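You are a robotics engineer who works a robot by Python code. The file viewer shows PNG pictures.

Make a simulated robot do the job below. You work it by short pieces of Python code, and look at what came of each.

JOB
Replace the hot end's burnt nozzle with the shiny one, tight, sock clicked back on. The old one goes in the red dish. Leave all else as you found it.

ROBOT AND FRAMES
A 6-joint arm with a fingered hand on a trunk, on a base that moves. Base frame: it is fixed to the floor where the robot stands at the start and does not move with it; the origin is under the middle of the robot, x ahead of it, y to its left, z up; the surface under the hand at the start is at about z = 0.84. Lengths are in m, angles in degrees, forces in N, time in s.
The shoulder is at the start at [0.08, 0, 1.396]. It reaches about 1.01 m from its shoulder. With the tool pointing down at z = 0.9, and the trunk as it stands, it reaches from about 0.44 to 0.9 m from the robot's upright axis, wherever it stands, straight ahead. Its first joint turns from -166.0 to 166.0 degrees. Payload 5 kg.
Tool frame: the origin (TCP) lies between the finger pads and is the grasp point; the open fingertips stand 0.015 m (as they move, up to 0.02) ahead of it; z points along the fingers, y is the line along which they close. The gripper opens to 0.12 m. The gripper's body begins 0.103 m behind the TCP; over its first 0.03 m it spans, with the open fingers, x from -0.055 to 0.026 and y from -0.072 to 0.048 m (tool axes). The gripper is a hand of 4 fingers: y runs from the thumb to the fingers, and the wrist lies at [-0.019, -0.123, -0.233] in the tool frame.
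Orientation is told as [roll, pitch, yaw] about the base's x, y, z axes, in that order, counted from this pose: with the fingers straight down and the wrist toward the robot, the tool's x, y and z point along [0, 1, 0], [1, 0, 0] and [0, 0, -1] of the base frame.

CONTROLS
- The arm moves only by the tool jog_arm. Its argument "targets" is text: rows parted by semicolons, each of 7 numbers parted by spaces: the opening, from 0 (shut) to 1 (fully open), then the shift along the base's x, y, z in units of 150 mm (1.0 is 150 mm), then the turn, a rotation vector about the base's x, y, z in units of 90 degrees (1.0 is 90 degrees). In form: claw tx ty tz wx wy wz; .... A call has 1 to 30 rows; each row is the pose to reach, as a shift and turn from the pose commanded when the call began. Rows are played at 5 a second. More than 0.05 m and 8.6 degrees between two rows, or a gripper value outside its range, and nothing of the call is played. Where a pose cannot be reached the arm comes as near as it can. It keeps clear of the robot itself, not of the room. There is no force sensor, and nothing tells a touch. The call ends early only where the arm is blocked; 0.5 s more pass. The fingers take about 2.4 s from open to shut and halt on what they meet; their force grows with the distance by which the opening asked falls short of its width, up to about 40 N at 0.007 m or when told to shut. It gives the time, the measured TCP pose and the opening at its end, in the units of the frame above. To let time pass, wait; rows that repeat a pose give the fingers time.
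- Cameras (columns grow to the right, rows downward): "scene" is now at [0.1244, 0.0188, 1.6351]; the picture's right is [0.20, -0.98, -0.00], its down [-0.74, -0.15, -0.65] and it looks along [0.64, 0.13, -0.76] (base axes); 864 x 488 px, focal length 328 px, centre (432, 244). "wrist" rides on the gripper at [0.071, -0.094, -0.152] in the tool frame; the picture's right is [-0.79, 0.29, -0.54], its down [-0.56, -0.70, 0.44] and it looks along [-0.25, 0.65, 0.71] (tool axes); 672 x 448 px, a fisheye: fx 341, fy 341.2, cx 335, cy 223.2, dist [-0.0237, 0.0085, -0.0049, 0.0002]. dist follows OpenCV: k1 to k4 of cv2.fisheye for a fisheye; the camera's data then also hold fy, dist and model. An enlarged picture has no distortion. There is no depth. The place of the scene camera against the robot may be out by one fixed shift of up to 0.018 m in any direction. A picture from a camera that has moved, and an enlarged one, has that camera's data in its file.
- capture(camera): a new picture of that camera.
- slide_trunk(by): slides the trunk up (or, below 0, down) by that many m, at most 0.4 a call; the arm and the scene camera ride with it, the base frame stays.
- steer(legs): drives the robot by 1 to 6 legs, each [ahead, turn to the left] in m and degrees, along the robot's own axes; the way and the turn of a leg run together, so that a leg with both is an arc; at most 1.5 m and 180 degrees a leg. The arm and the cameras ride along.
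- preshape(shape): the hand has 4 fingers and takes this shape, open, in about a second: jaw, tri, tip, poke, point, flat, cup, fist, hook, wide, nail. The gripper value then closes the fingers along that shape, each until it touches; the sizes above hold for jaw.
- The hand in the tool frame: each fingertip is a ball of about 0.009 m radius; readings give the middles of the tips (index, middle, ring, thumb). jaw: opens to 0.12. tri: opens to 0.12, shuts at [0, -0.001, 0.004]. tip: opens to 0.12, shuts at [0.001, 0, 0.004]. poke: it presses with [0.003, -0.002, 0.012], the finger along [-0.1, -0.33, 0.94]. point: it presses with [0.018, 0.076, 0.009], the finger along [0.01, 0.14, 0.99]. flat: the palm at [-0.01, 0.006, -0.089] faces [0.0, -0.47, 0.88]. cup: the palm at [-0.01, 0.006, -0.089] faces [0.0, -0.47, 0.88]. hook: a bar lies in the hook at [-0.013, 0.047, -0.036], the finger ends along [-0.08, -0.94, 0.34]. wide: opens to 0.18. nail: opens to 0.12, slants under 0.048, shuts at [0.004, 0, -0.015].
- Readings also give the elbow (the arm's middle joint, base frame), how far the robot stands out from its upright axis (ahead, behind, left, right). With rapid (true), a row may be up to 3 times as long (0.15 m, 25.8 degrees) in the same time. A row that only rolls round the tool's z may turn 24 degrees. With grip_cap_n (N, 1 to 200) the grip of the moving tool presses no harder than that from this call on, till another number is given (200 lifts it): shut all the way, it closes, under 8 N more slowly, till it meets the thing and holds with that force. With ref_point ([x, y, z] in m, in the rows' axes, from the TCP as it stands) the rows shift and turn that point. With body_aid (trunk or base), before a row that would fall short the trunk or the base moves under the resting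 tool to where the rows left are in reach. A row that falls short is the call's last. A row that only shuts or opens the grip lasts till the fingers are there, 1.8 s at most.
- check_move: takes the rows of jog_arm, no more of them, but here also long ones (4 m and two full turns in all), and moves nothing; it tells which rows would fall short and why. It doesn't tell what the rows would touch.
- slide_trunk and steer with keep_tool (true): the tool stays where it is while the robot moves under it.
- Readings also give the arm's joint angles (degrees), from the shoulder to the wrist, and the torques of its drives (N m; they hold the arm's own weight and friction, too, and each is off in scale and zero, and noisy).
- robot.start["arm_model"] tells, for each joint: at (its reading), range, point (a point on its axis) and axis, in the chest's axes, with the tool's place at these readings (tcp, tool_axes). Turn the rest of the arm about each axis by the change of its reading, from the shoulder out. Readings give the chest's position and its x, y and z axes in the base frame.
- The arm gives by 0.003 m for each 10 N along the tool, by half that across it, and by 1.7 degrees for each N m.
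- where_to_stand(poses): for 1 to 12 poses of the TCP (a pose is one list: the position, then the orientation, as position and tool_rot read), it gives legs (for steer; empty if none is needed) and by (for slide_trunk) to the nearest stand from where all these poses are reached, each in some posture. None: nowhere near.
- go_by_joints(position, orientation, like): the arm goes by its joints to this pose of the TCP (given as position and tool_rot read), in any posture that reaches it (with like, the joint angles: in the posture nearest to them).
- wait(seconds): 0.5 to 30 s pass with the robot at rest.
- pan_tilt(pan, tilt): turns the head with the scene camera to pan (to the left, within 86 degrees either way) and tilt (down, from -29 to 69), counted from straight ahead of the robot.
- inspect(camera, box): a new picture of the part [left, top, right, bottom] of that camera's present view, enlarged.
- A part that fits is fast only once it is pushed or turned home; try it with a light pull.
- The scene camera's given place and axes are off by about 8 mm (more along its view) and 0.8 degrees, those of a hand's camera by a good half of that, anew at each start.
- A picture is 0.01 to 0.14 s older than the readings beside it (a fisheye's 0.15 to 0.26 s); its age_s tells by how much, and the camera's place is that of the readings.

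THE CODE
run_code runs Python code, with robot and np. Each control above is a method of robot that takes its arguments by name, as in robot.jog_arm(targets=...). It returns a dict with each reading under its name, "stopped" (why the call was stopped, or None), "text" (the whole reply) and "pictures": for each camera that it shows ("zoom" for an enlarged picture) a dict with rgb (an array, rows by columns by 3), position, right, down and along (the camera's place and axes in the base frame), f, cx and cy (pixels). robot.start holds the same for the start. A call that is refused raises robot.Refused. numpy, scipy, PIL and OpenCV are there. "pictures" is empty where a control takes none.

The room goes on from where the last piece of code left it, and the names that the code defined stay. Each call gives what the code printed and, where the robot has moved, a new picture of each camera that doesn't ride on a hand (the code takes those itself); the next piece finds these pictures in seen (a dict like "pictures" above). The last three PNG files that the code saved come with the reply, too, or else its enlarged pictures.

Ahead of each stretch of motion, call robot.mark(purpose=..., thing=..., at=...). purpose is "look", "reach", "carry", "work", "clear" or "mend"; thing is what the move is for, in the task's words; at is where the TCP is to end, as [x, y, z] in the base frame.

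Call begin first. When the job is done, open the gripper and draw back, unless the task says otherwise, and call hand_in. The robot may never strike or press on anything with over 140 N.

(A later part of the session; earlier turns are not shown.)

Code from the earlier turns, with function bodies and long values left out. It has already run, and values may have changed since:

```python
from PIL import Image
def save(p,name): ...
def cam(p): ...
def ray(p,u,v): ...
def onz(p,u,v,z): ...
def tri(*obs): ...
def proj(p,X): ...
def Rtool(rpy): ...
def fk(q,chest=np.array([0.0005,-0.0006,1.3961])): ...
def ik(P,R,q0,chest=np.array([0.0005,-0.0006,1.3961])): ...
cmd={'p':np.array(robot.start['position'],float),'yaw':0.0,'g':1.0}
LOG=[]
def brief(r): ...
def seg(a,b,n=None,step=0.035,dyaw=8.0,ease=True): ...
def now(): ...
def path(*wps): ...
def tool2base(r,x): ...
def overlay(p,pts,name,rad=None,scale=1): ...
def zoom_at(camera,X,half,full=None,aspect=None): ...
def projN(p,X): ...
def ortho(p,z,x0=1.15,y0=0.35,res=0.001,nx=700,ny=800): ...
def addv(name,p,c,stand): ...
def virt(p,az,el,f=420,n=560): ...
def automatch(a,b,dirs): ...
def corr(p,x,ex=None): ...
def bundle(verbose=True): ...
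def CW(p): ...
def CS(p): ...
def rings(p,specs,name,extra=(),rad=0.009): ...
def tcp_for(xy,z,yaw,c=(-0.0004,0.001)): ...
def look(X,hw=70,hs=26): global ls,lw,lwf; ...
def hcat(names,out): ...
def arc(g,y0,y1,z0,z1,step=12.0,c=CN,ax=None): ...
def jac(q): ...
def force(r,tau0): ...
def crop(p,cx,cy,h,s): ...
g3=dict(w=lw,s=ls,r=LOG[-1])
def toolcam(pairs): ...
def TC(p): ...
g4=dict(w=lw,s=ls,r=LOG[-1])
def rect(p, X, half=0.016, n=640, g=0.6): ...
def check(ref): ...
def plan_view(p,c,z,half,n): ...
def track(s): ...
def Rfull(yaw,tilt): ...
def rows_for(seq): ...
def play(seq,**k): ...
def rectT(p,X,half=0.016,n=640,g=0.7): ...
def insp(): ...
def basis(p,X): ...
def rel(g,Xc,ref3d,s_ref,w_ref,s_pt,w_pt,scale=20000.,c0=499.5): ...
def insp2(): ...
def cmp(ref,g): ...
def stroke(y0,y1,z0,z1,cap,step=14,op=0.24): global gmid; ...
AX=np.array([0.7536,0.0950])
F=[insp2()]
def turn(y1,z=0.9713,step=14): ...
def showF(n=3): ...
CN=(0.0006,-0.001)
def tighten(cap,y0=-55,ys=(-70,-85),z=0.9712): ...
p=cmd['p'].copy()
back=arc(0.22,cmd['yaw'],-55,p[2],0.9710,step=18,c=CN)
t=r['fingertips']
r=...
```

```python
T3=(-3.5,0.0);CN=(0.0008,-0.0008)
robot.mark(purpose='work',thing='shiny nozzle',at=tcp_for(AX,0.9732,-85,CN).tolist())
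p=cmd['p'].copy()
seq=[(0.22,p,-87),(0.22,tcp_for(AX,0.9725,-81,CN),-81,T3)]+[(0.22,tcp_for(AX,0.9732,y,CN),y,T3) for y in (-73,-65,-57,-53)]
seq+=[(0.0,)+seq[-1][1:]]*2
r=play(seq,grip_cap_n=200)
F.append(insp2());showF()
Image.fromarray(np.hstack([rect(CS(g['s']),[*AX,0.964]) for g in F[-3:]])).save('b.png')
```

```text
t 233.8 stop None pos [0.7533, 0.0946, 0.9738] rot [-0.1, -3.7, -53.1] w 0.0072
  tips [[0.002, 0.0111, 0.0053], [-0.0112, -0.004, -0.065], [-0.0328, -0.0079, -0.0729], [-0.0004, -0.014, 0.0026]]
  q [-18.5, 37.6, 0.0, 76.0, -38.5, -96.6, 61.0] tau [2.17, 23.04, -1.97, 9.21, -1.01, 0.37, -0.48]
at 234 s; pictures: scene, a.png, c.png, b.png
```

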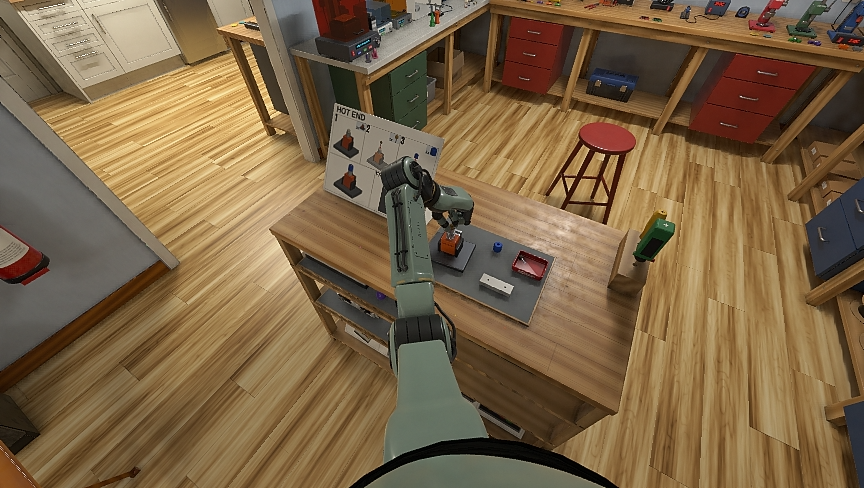

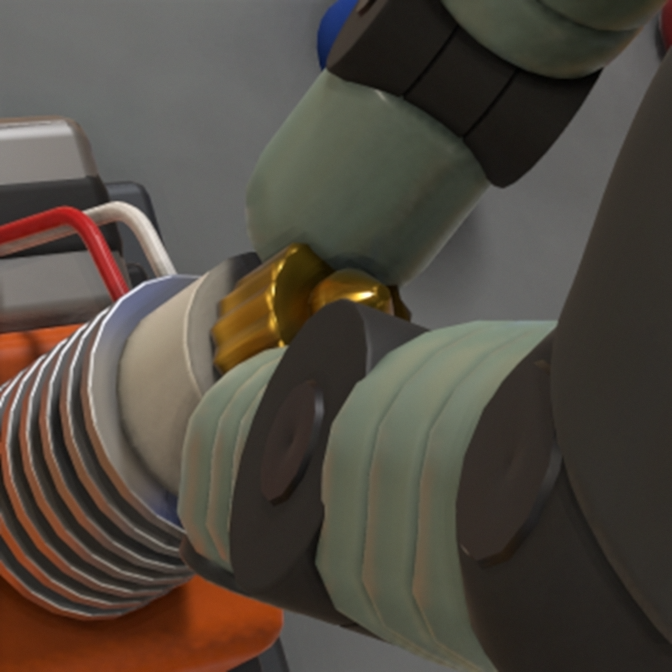

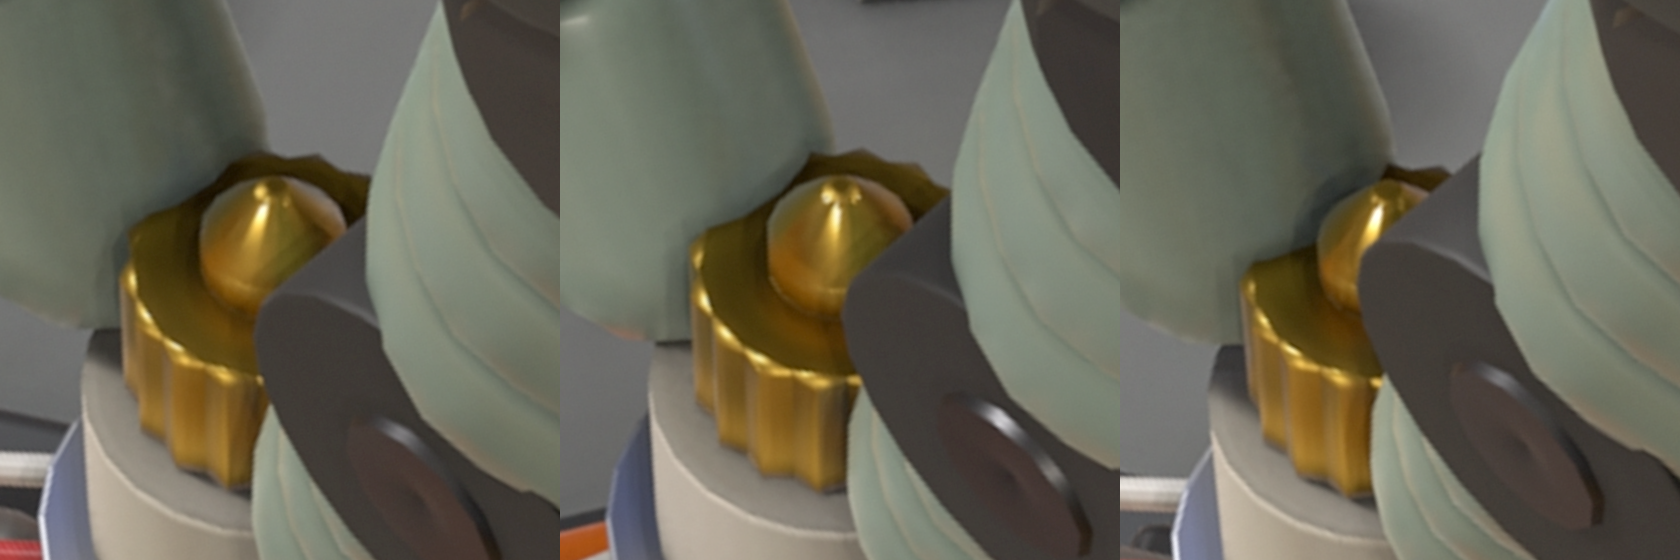

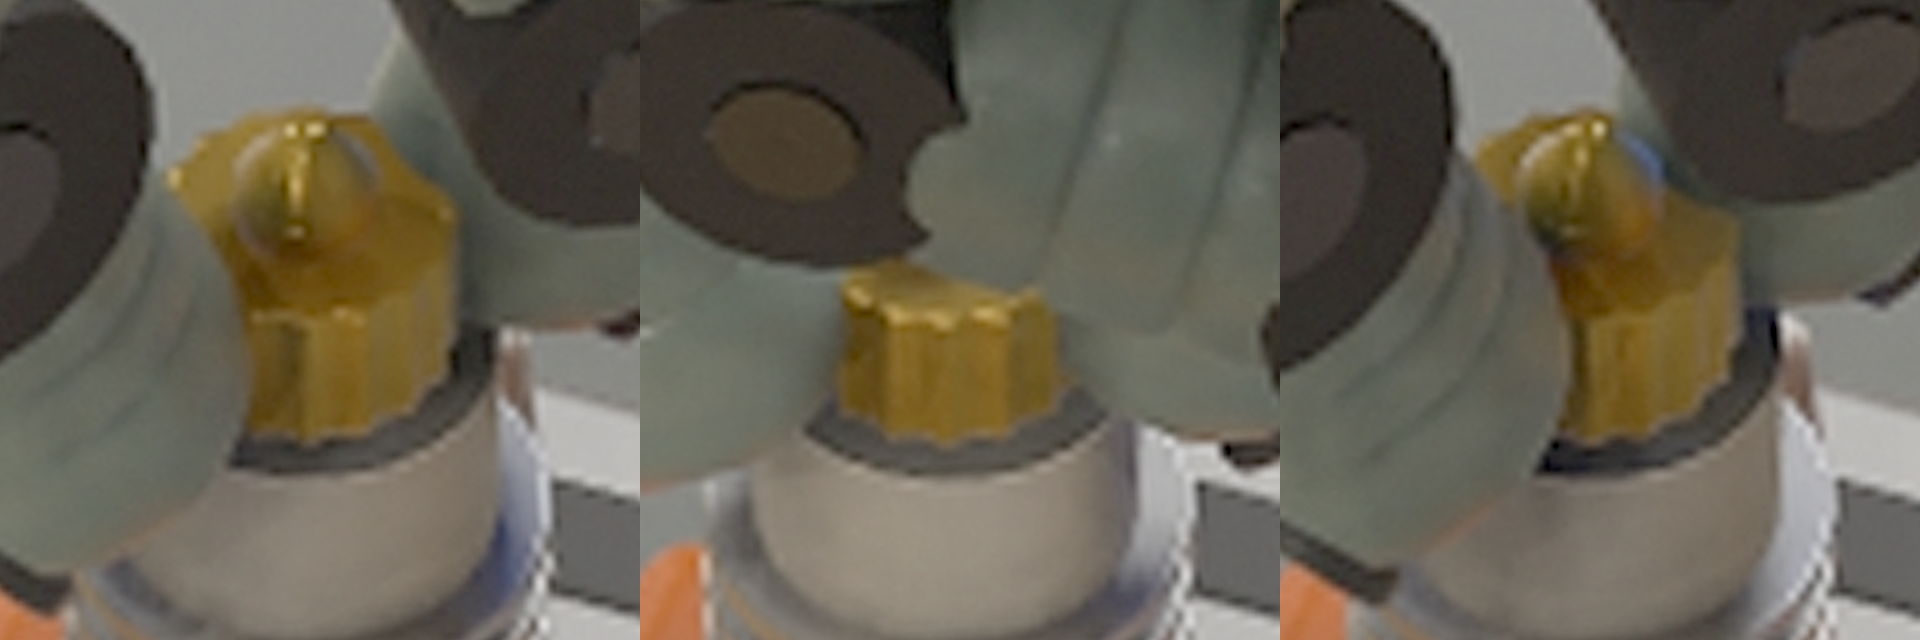

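```python
r=play([(0,tcp_for(AX,0.9730,y,CN),y) for y in (-67,-81)])
F.append(insp2());showF()
Image.fromarray(np.hstack([rect(CS(g['s']),[*AX,0.964]) for g in F[-3:]])).save('b.png');print(track(F[-1]['s']))
```

```text
t 234.8 stop None pos [0.755, 0.0949, 0.9727] rot [0.1, -3.8, -81.0] w 0.0063
  tips [[0.0031, 0.0111, 0.0051], [-0.011, -0.0032, -0.0693], [-0.0325, -0.0058, -0.0778], [-0.0048, -0.0145, 0.0024]]
  q [-19.8, 48.9, 0.0, 54.4, -42.1, -106.9, 89.4] tau [3.15, 25.39, -1.25, 7.55, -1.21, -1.38, -0.61]
(array([0.7535, 0.0948]), 0.971)
at 235 s; pictures: scene, a.png, c.png, b.png
```

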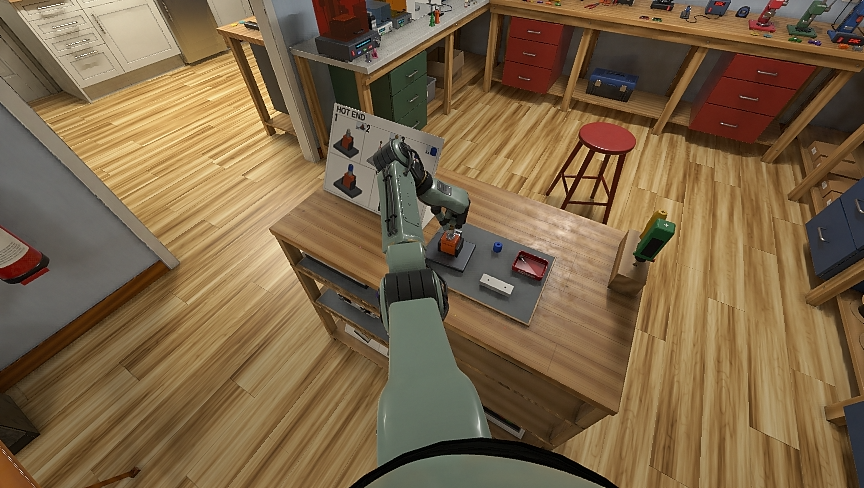

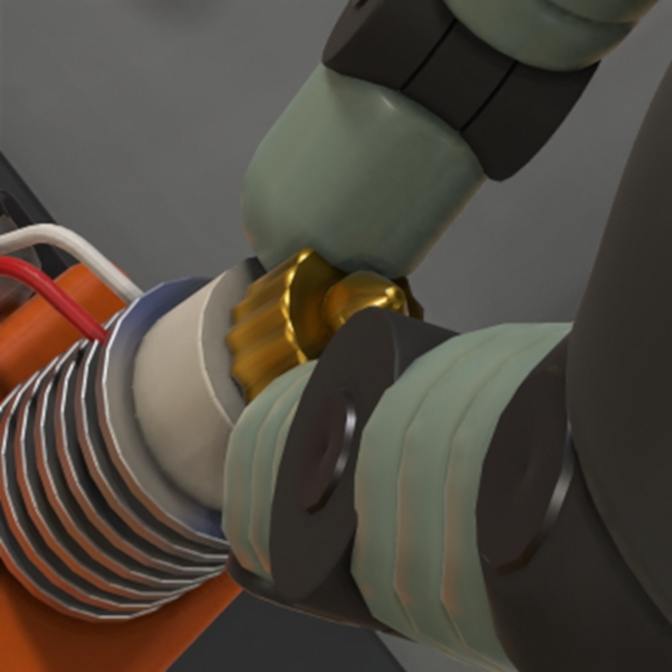

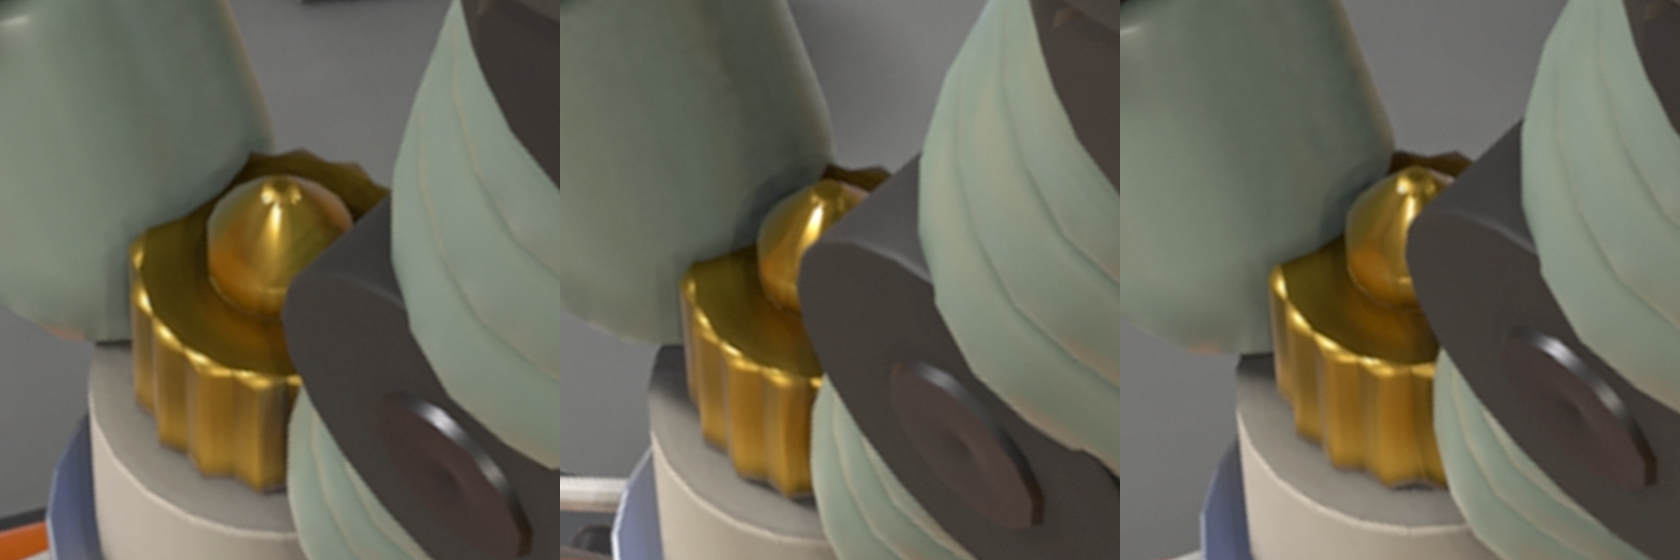

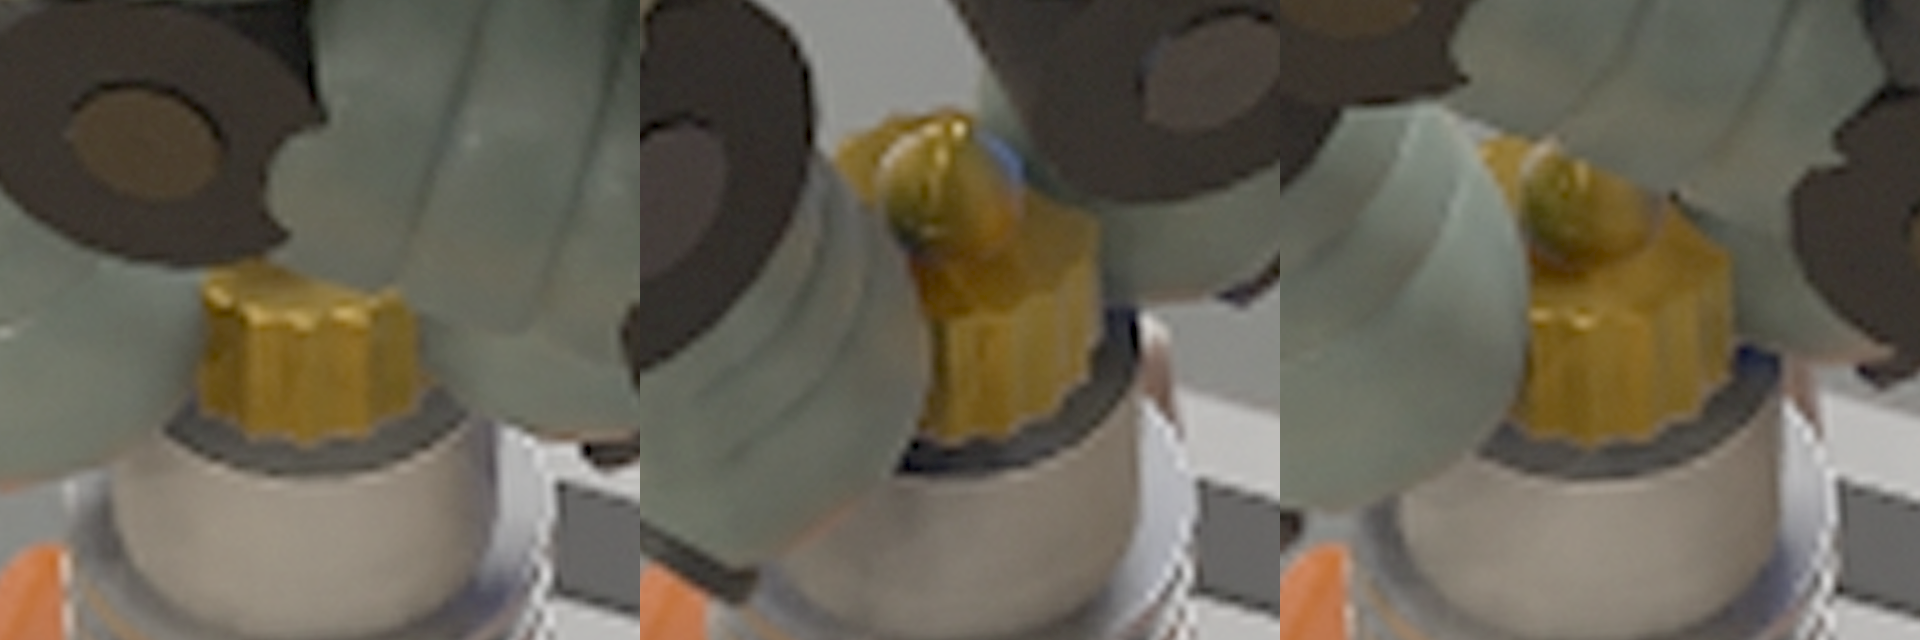

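```python
r=play([(0,tcp_for(AX,0.9730,-91,(-0.0012,-0.0004)),-91)],grip_cap_n=32)
F.append(insp2());showF()
Image.fromarray(np.hstack([rect(CS(g['s']),[*AX,0.964]) for g in F[-3:]])).save('b.png');print(track(F[-1]['s']))
```

```text
t 235.5 stop None pos [0.7547, 0.0934, 0.9716] rot [0.1, -3.7, -91.0] w 0.0062
  tips [[0.0032, 0.0098, 0.0044], [-0.011, -0.0032, -0.0693], [-0.0328, -0.0048, -0.0775], [-0.0064, -0.0141, 0.0011]]
  q [-19.4, 54.8, 0.0, 42.5, -40.2, -108.7, 101.0] tau [0.97, 27.06, -1.38, 7.74, -0.86, -1.1, -0.47]
(array([0.7534, 0.0949]), 0.967)
at 236 s; pictures: scene, a.png, c.png, b.png
```

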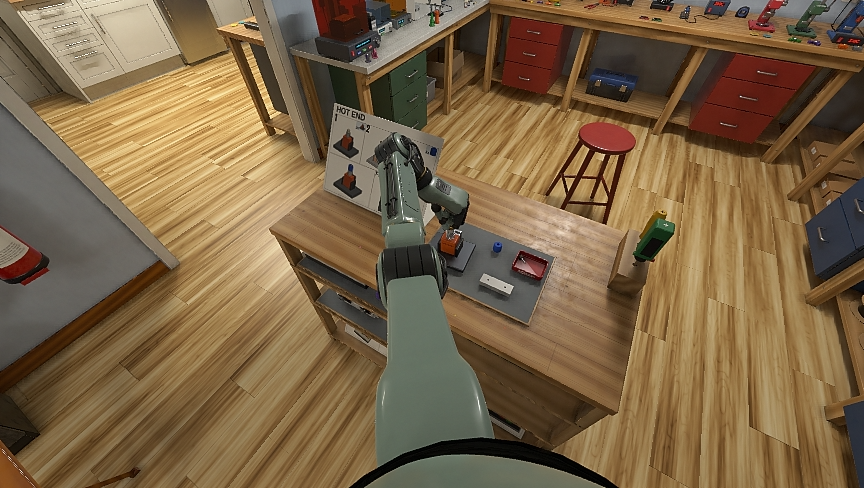

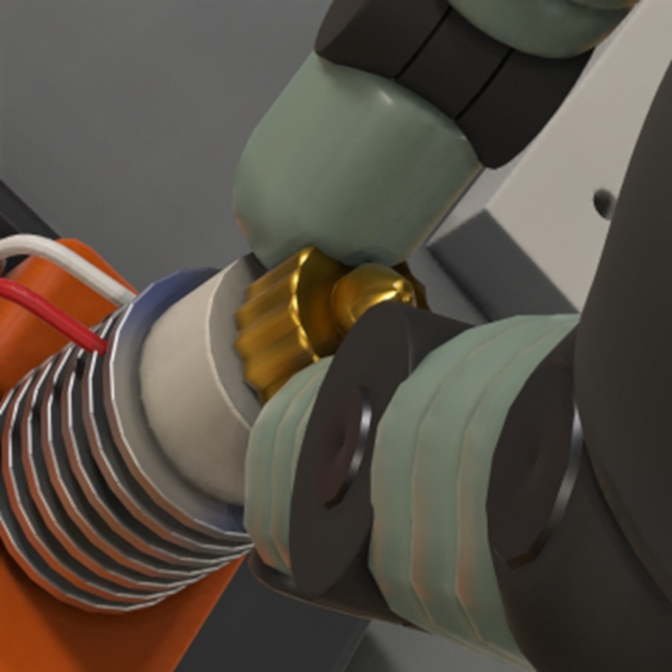

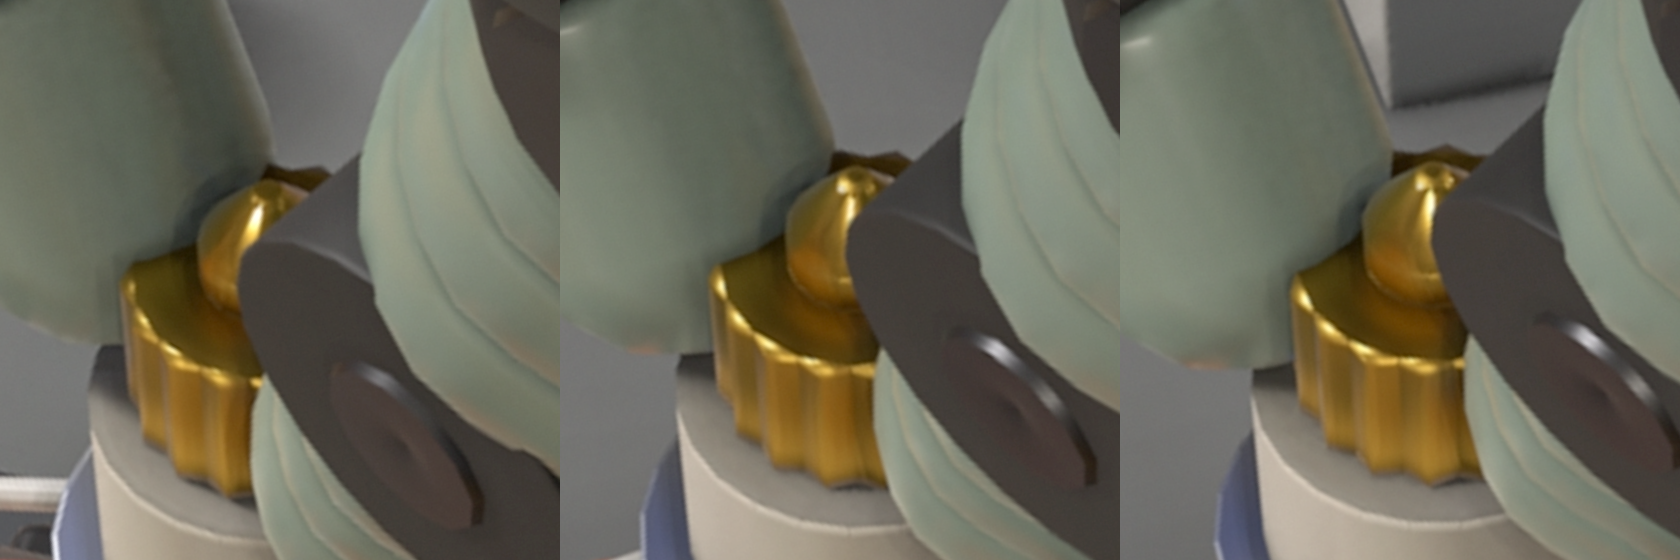

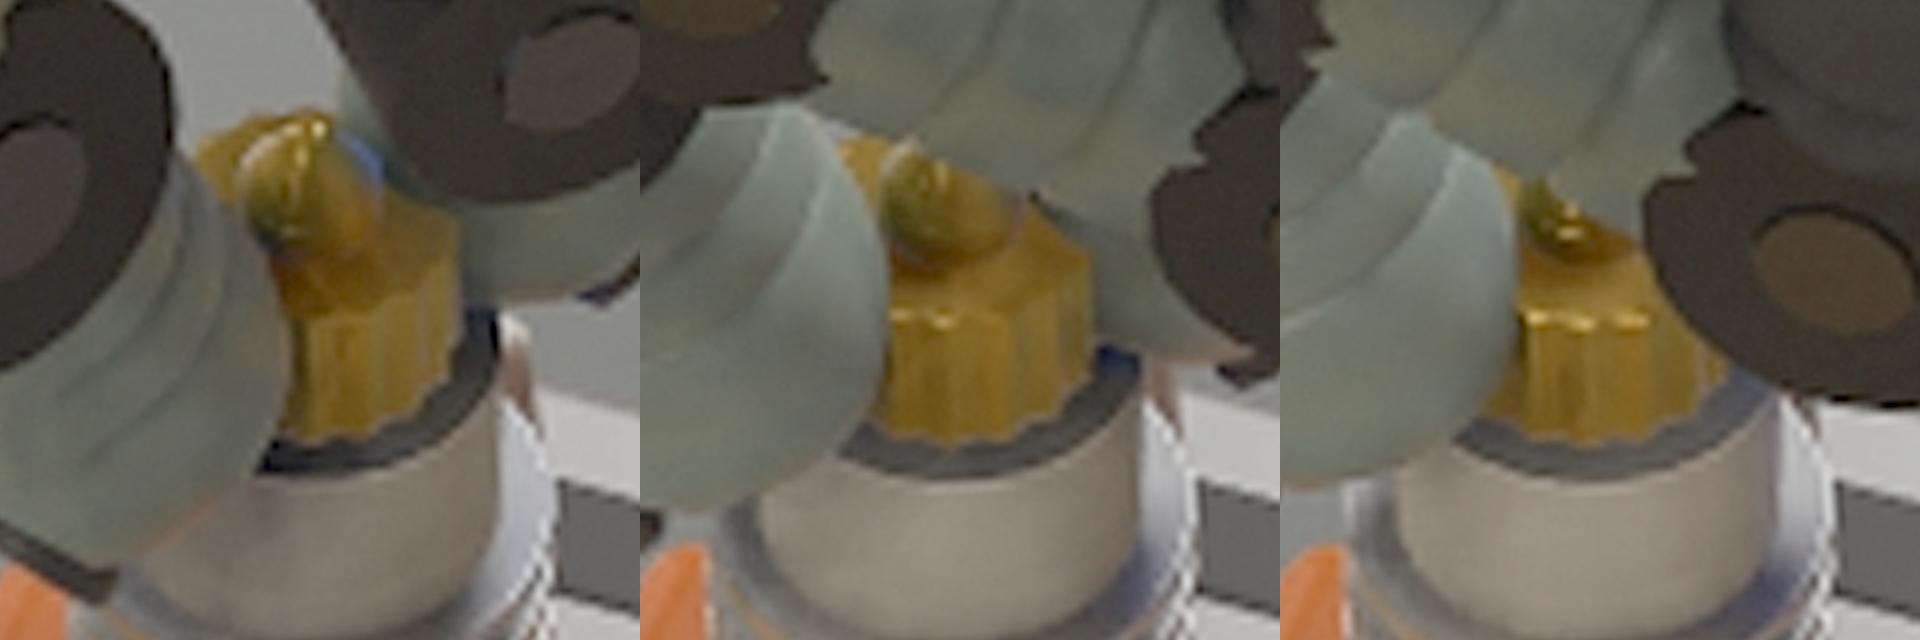

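```python
robot.mark(purpose='clear',thing='shiny nozzle',at=[*AX,1.005])
r=play([(0.3,cmd['p'].copy(),-91)])
F.append(insp2())
Image.fromarray(np.hstack([rect(CW(g3['w']),[0.7546,0.0956,0.964],0.014,840,0.7),rect(CW(F[-1]['w']),[*AX,0.964],0.014,840,0.7)])).save('c.png')
Image.fromarray(np.hstack([rect(CS(g3['s']),[0.7546,0.0956,0.964]),rect(CS(F[-1]['s']),[*AX,0.964])])).save('b.png');print(track(F[-1]['s']))
```

```text
t 237.2 stop None pos [0.7545, 0.0936, 0.9716] rot [0.0, -3.7, -91.1] w 0.0369
  tips [[0.0007, 0.0263, 0.0043], [-0.011, -0.0052, -0.0567], [-0.0321, -0.0098, -0.0662], [0.0001, -0.0283, 0.0041]]
  q [-19.4, 54.9, 0.0, 42.3, -40.1, -108.7, 101.1] tau [1.24, 28.92, -2.4, 8.78, -0.92, -0.06, -0.37]
(array([0.7536, 0.095 ]), 0.964)
at 237 s; pictures: scene, a.png, c.png, b.png
```

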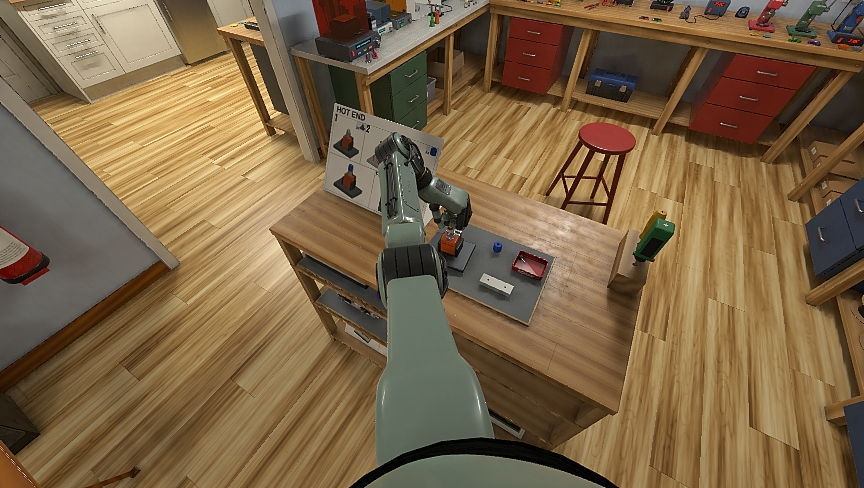

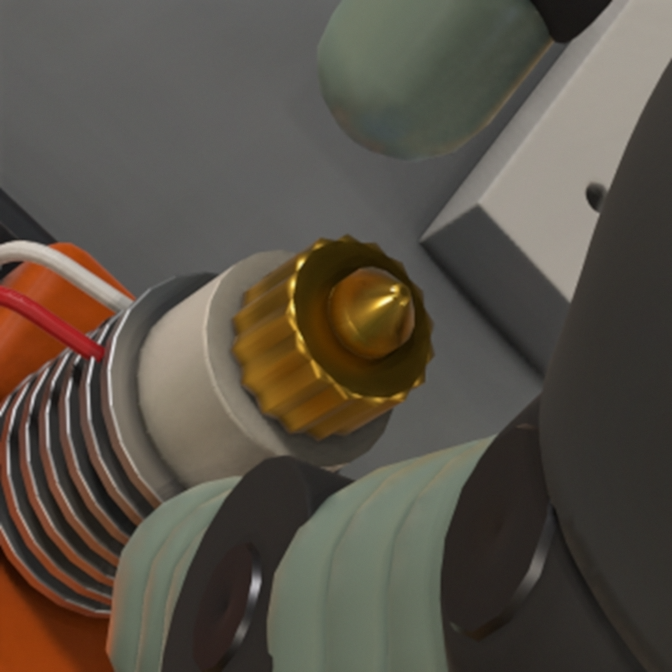

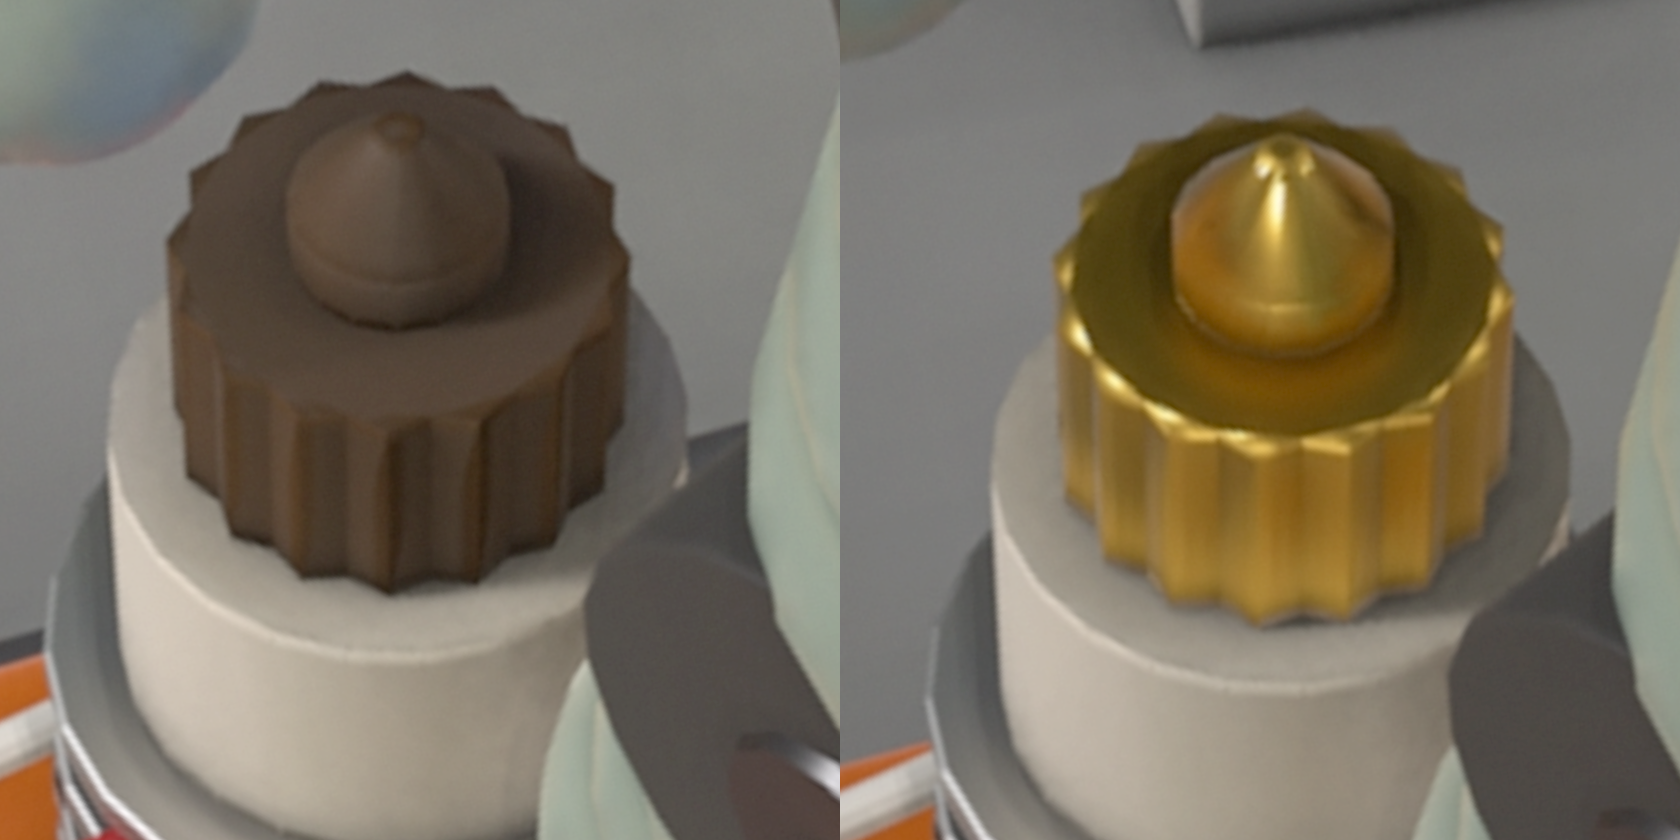

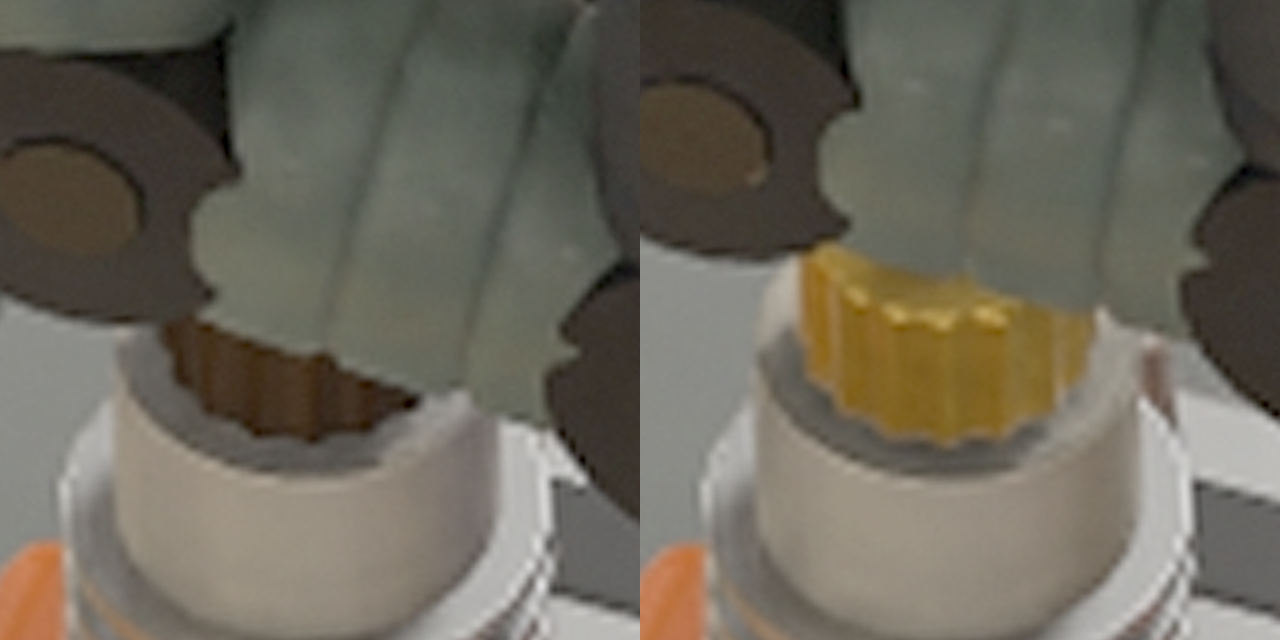

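```python
SR=np.array([0.7968,-0.0463]);Z0=(0.,0.)
p=cmd['p'].copy()
robot.mark(purpose='reach',thing='sock',at=[*SR,0.8685])
seq=[(0.35,p+[0,0,0.012],-90,(-2.5,0)),(0.45,p+[0,0,0.030],-86,(-1,0)),(0.55,[0.760,0.072,1.012],-80,Z0),(0.65,[0.772,0.035,1.005],-73,Z0),(0.75,[0.785,-0.005,0.98],-66,Z0),(0.85,[0.794,-0.035,0.95],-60,Z0),(0.9,[*SR,0.925],-57,Z0),(0.9,[*SR,0.912],-56,Z0)]
r=play(seq,grip_cap_n=18)
r=robot.preshape(shape='tri');brief(r);cmd['g']=1.0
look(np.array([*SR,0.872]),hw=60,hs=24);g30=dict(w=lw,s=ls,r=LOG[-1],wf=lwf)
Xc=[*SR,0.868]
Image.fromarray(np.hstack([rect(CS(ls),Xc,0.025,750,0.7),rect(CW(lw),Xc,0.025,750,0.7)])).save('c.png')
```

```text
t 239.3 stop None pos [0.7982, -0.0473, 0.9115] rot [-0.1, 0.3, -56.1] w 0.0943
  tips [[0.0001, 0.0556, 0.0054], [-0.0111, -0.0035, -0.0559], [-0.0321, -0.0098, -0.0662], [-0.0001, -0.057, 0.0039]]
  q [-3.8, 40.6, 0.0, 61.4, -31.5, -82.7, 58.4] tau [0.98, 25.61, -1.54, 10.29, -0.72, 1.07, -0.3]
t 240.2 stop None pos [0.7983, -0.0471, 0.9116] rot [0.0, 0.2, -56.1] w 0.1112
  tips [[0.0112, 0.0647, 0.0055], [-0.0115, 0.061, 0.0057], [-0.0321, -0.0098, -0.0662], [-0.0002, -0.0703, 0.0028]]
  q [-3.9, 40.6, 0.0, 61.4, -31.6, -82.7, 58.5] tau [1.13, 26.54, -1.47, 10.03, -0.69, 1.02, -0.31]
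at 240 s; pictures: scene, a.png, b.png, c.png
```

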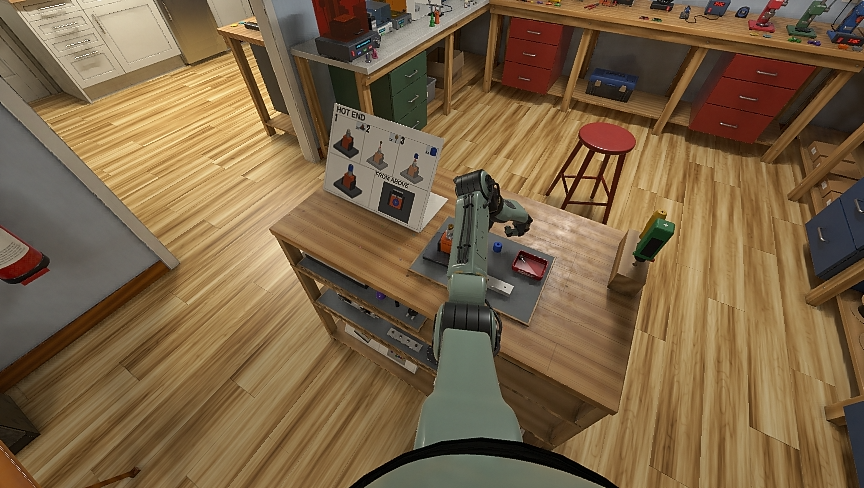

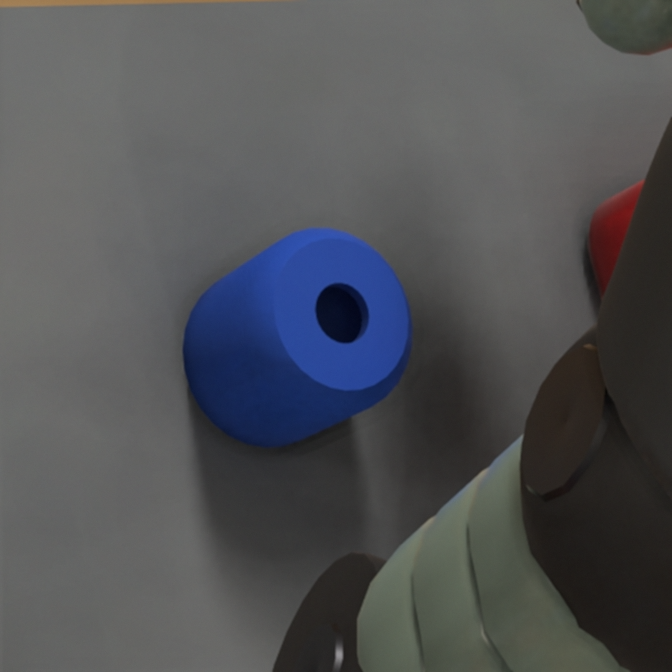

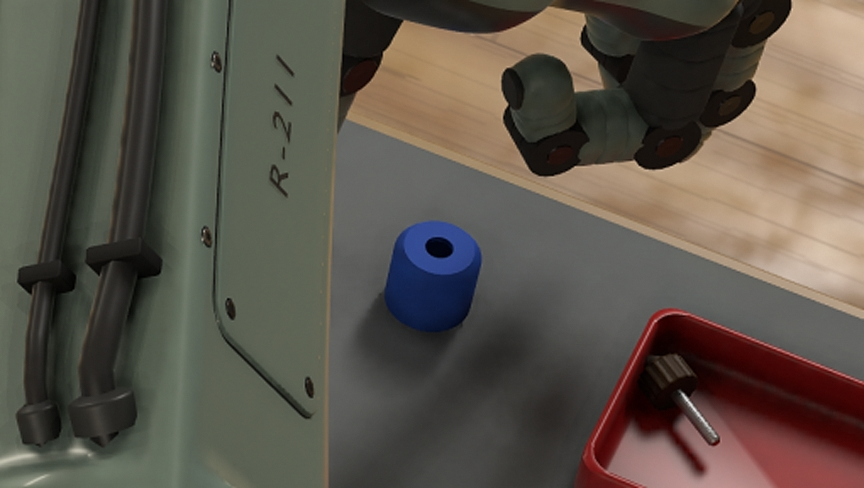

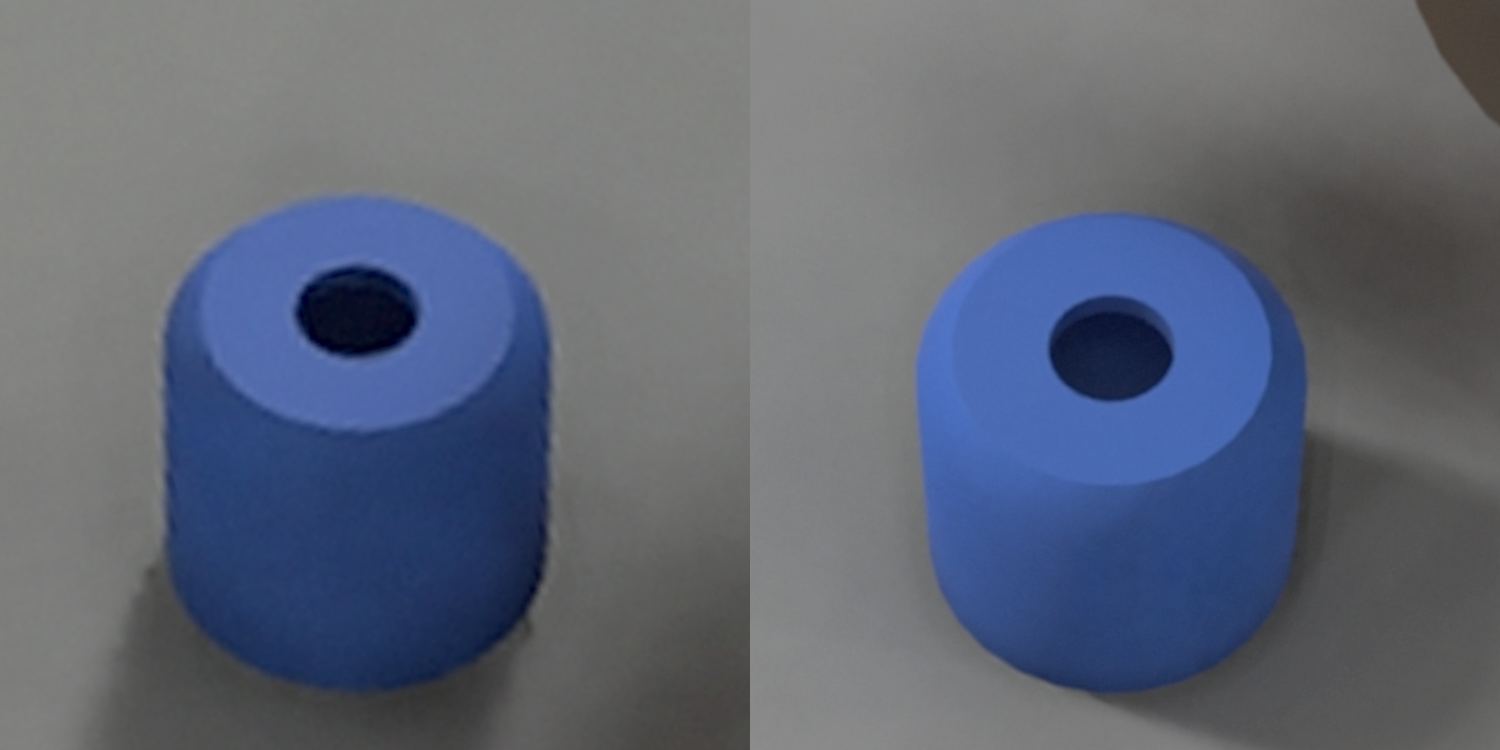

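```python
h=tri((CW(g30['w']),342,313),(CS(g30['s']),439,247));print(h)
SR=(h[0][:2]+SR)/2
CS_=(0.0,0.0003)
G=tcp_for(SR,0.8685,-56,CS_);p=cmd['p'].copy()
robot.mark(purpose='reach',thing='sock',at=G.tolist())
ss=[0.05,0.14,0.27,0.43,0.6,0.77,0.92,1.0];gs=[0.9,0.8,0.7,0.61,0.53,0.46,0.4,0.36]
r=play([(g,p+(G-p)*s,-56) for g,s in zip(gs,ss)]+[(0.0,G,-56)],grip_cap_n=18)
look(np.array([*SR,0.868]),hw=50,hs=22);g31=dict(w=lw,s=ls,r=LOG[-1],wf=lwf)
Image.fromarray(np.hstack([rect(CS(ls),Xc,0.025,750,0.7),rect(CW(lw),Xc,0.025,750,0.7)])).save('c.png')
```

```text
(array([ 0.7977, -0.0451,  0.8733]), [0.0002, 0.0002])
t 243.9 stop None pos [0.7963, -0.0459, 0.8679] rot [0.0, 0.1, -56.2] w 0.0175
  tips [[0.0101, 0.015, 0.0048], [-0.0118, 0.0158, 0.0046], [-0.0325, -0.0085, -0.0691], [-0.0002, -0.0197, 0.0028]]
  q [-4.1, 40.1, 0.0, 54.9, -32.3, -76.9, 62.5] tau [0.84, 25.91, -1.6, 9.71, -0.74, 0.93, -0.38]
at 244 s; pictures: scene, a.png, b.png, c.png
```

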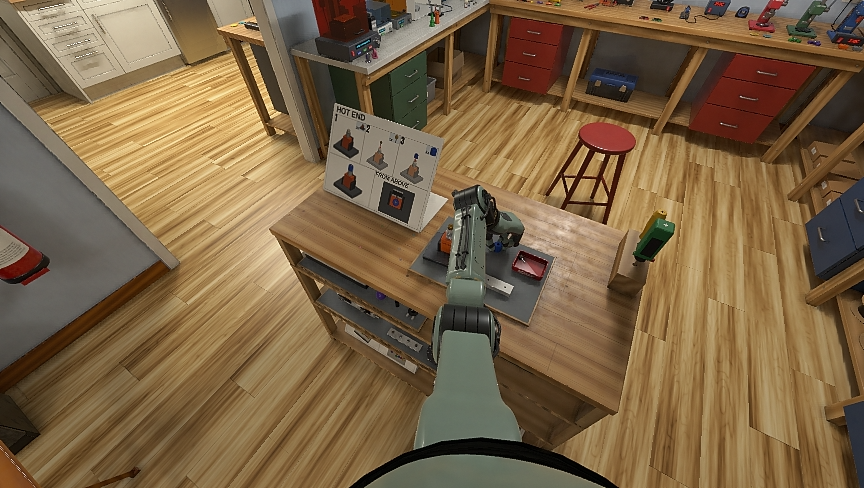

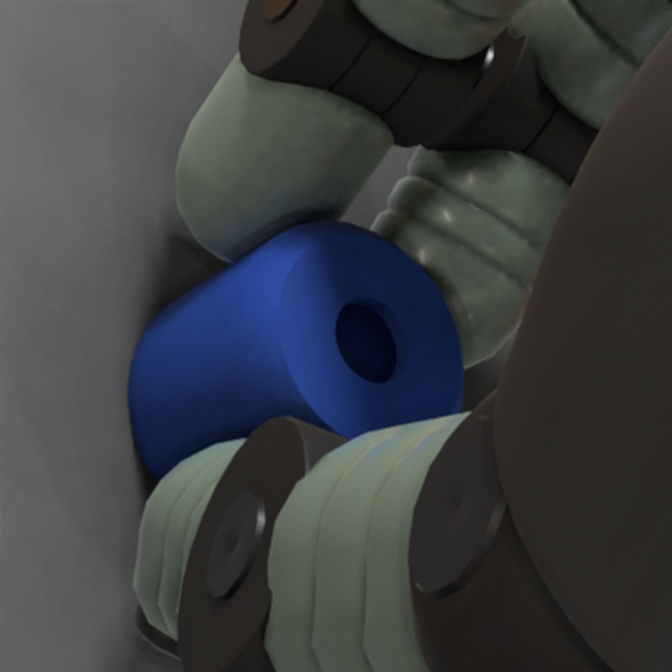

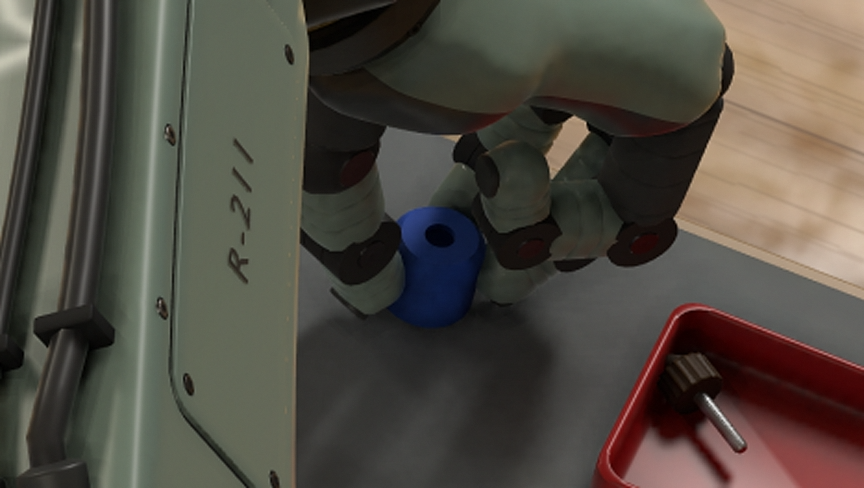

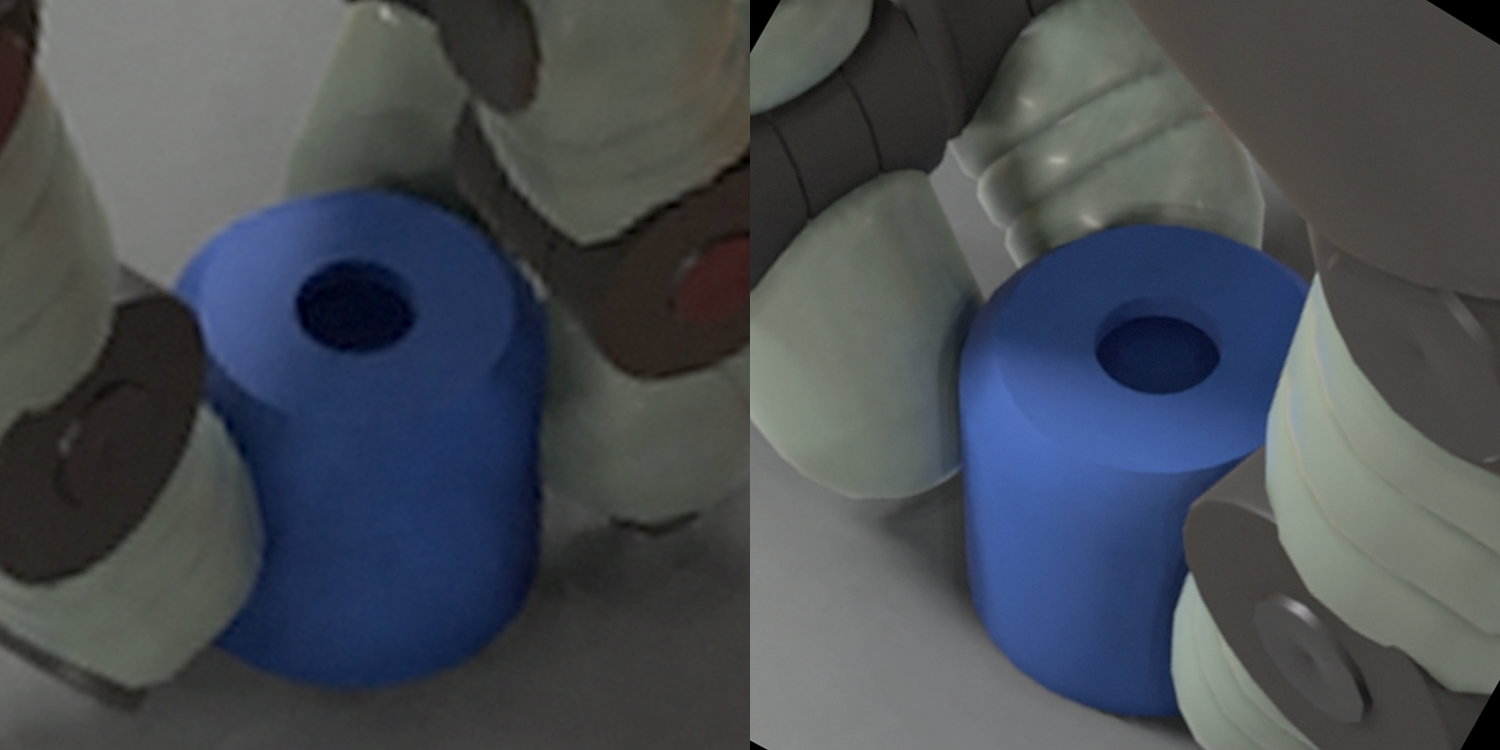

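```python
p=cmd['p'].copy();YS=-64
T=tcp_for(AX,0.998,YS,CS_)
robot.mark(purpose='carry',thing='sock',at=tcp_for(AX,0.969,YS,CS_).tolist())
seq=path((0,p+[0,0,0.008],-56,dict(n=1)),(0,p+[0,0,0.028],-56,dict(n=1)),(0,[0.794,-0.040,0.93],-57,dict(n=1)),(0,[0.787,-0.024,0.965],-58,dict(n=1)),(0,[0.777,0.004,0.993],-60,dict(n=1)),(0,[0.765,0.042,1.008],-62,dict(n=1)),(0,[0.757,0.076,1.01],-63,dict(n=1)),(0,T+[0,-0.003,0.009],YS,dict(n=1)),(0,T,YS,dict(n=2)))
r=play(seq)
def insp3():
    global Xc
    look(np.array([*AX,0.975]),hw=58,hs=22);g=dict(w=lw,s=ls,r=LOG[-1],wf=lwf);Xc=[*AX,0.976]
    Image.fromarray(np.hstack([rect(CS(ls),Xc,0.03,900,0.7),rect(CW(lw),Xc,0.03,900,0.7)])).save('c.png');return g
g32=insp3()
```

```text
t 246.3 stop None pos [0.753, 0.0942, 0.997] rot [0.1, 0.2, -63.9] w 0.0161
  tips [[0.0114, 0.0136, 0.0051], [-0.0108, 0.0158, 0.0043], [-0.0327, -0.0054, -0.0781], [-0.0002, -0.0197, 0.0028]]
  q [-18.0, 43.2, 0.0, 71.2, -37.9, -104.6, 68.9] tau [1.18, 25.4, -1.67, 9.65, -0.71, 0.87, -0.3]
at 246 s; pictures: scene, a.png, b.png, c.png
```

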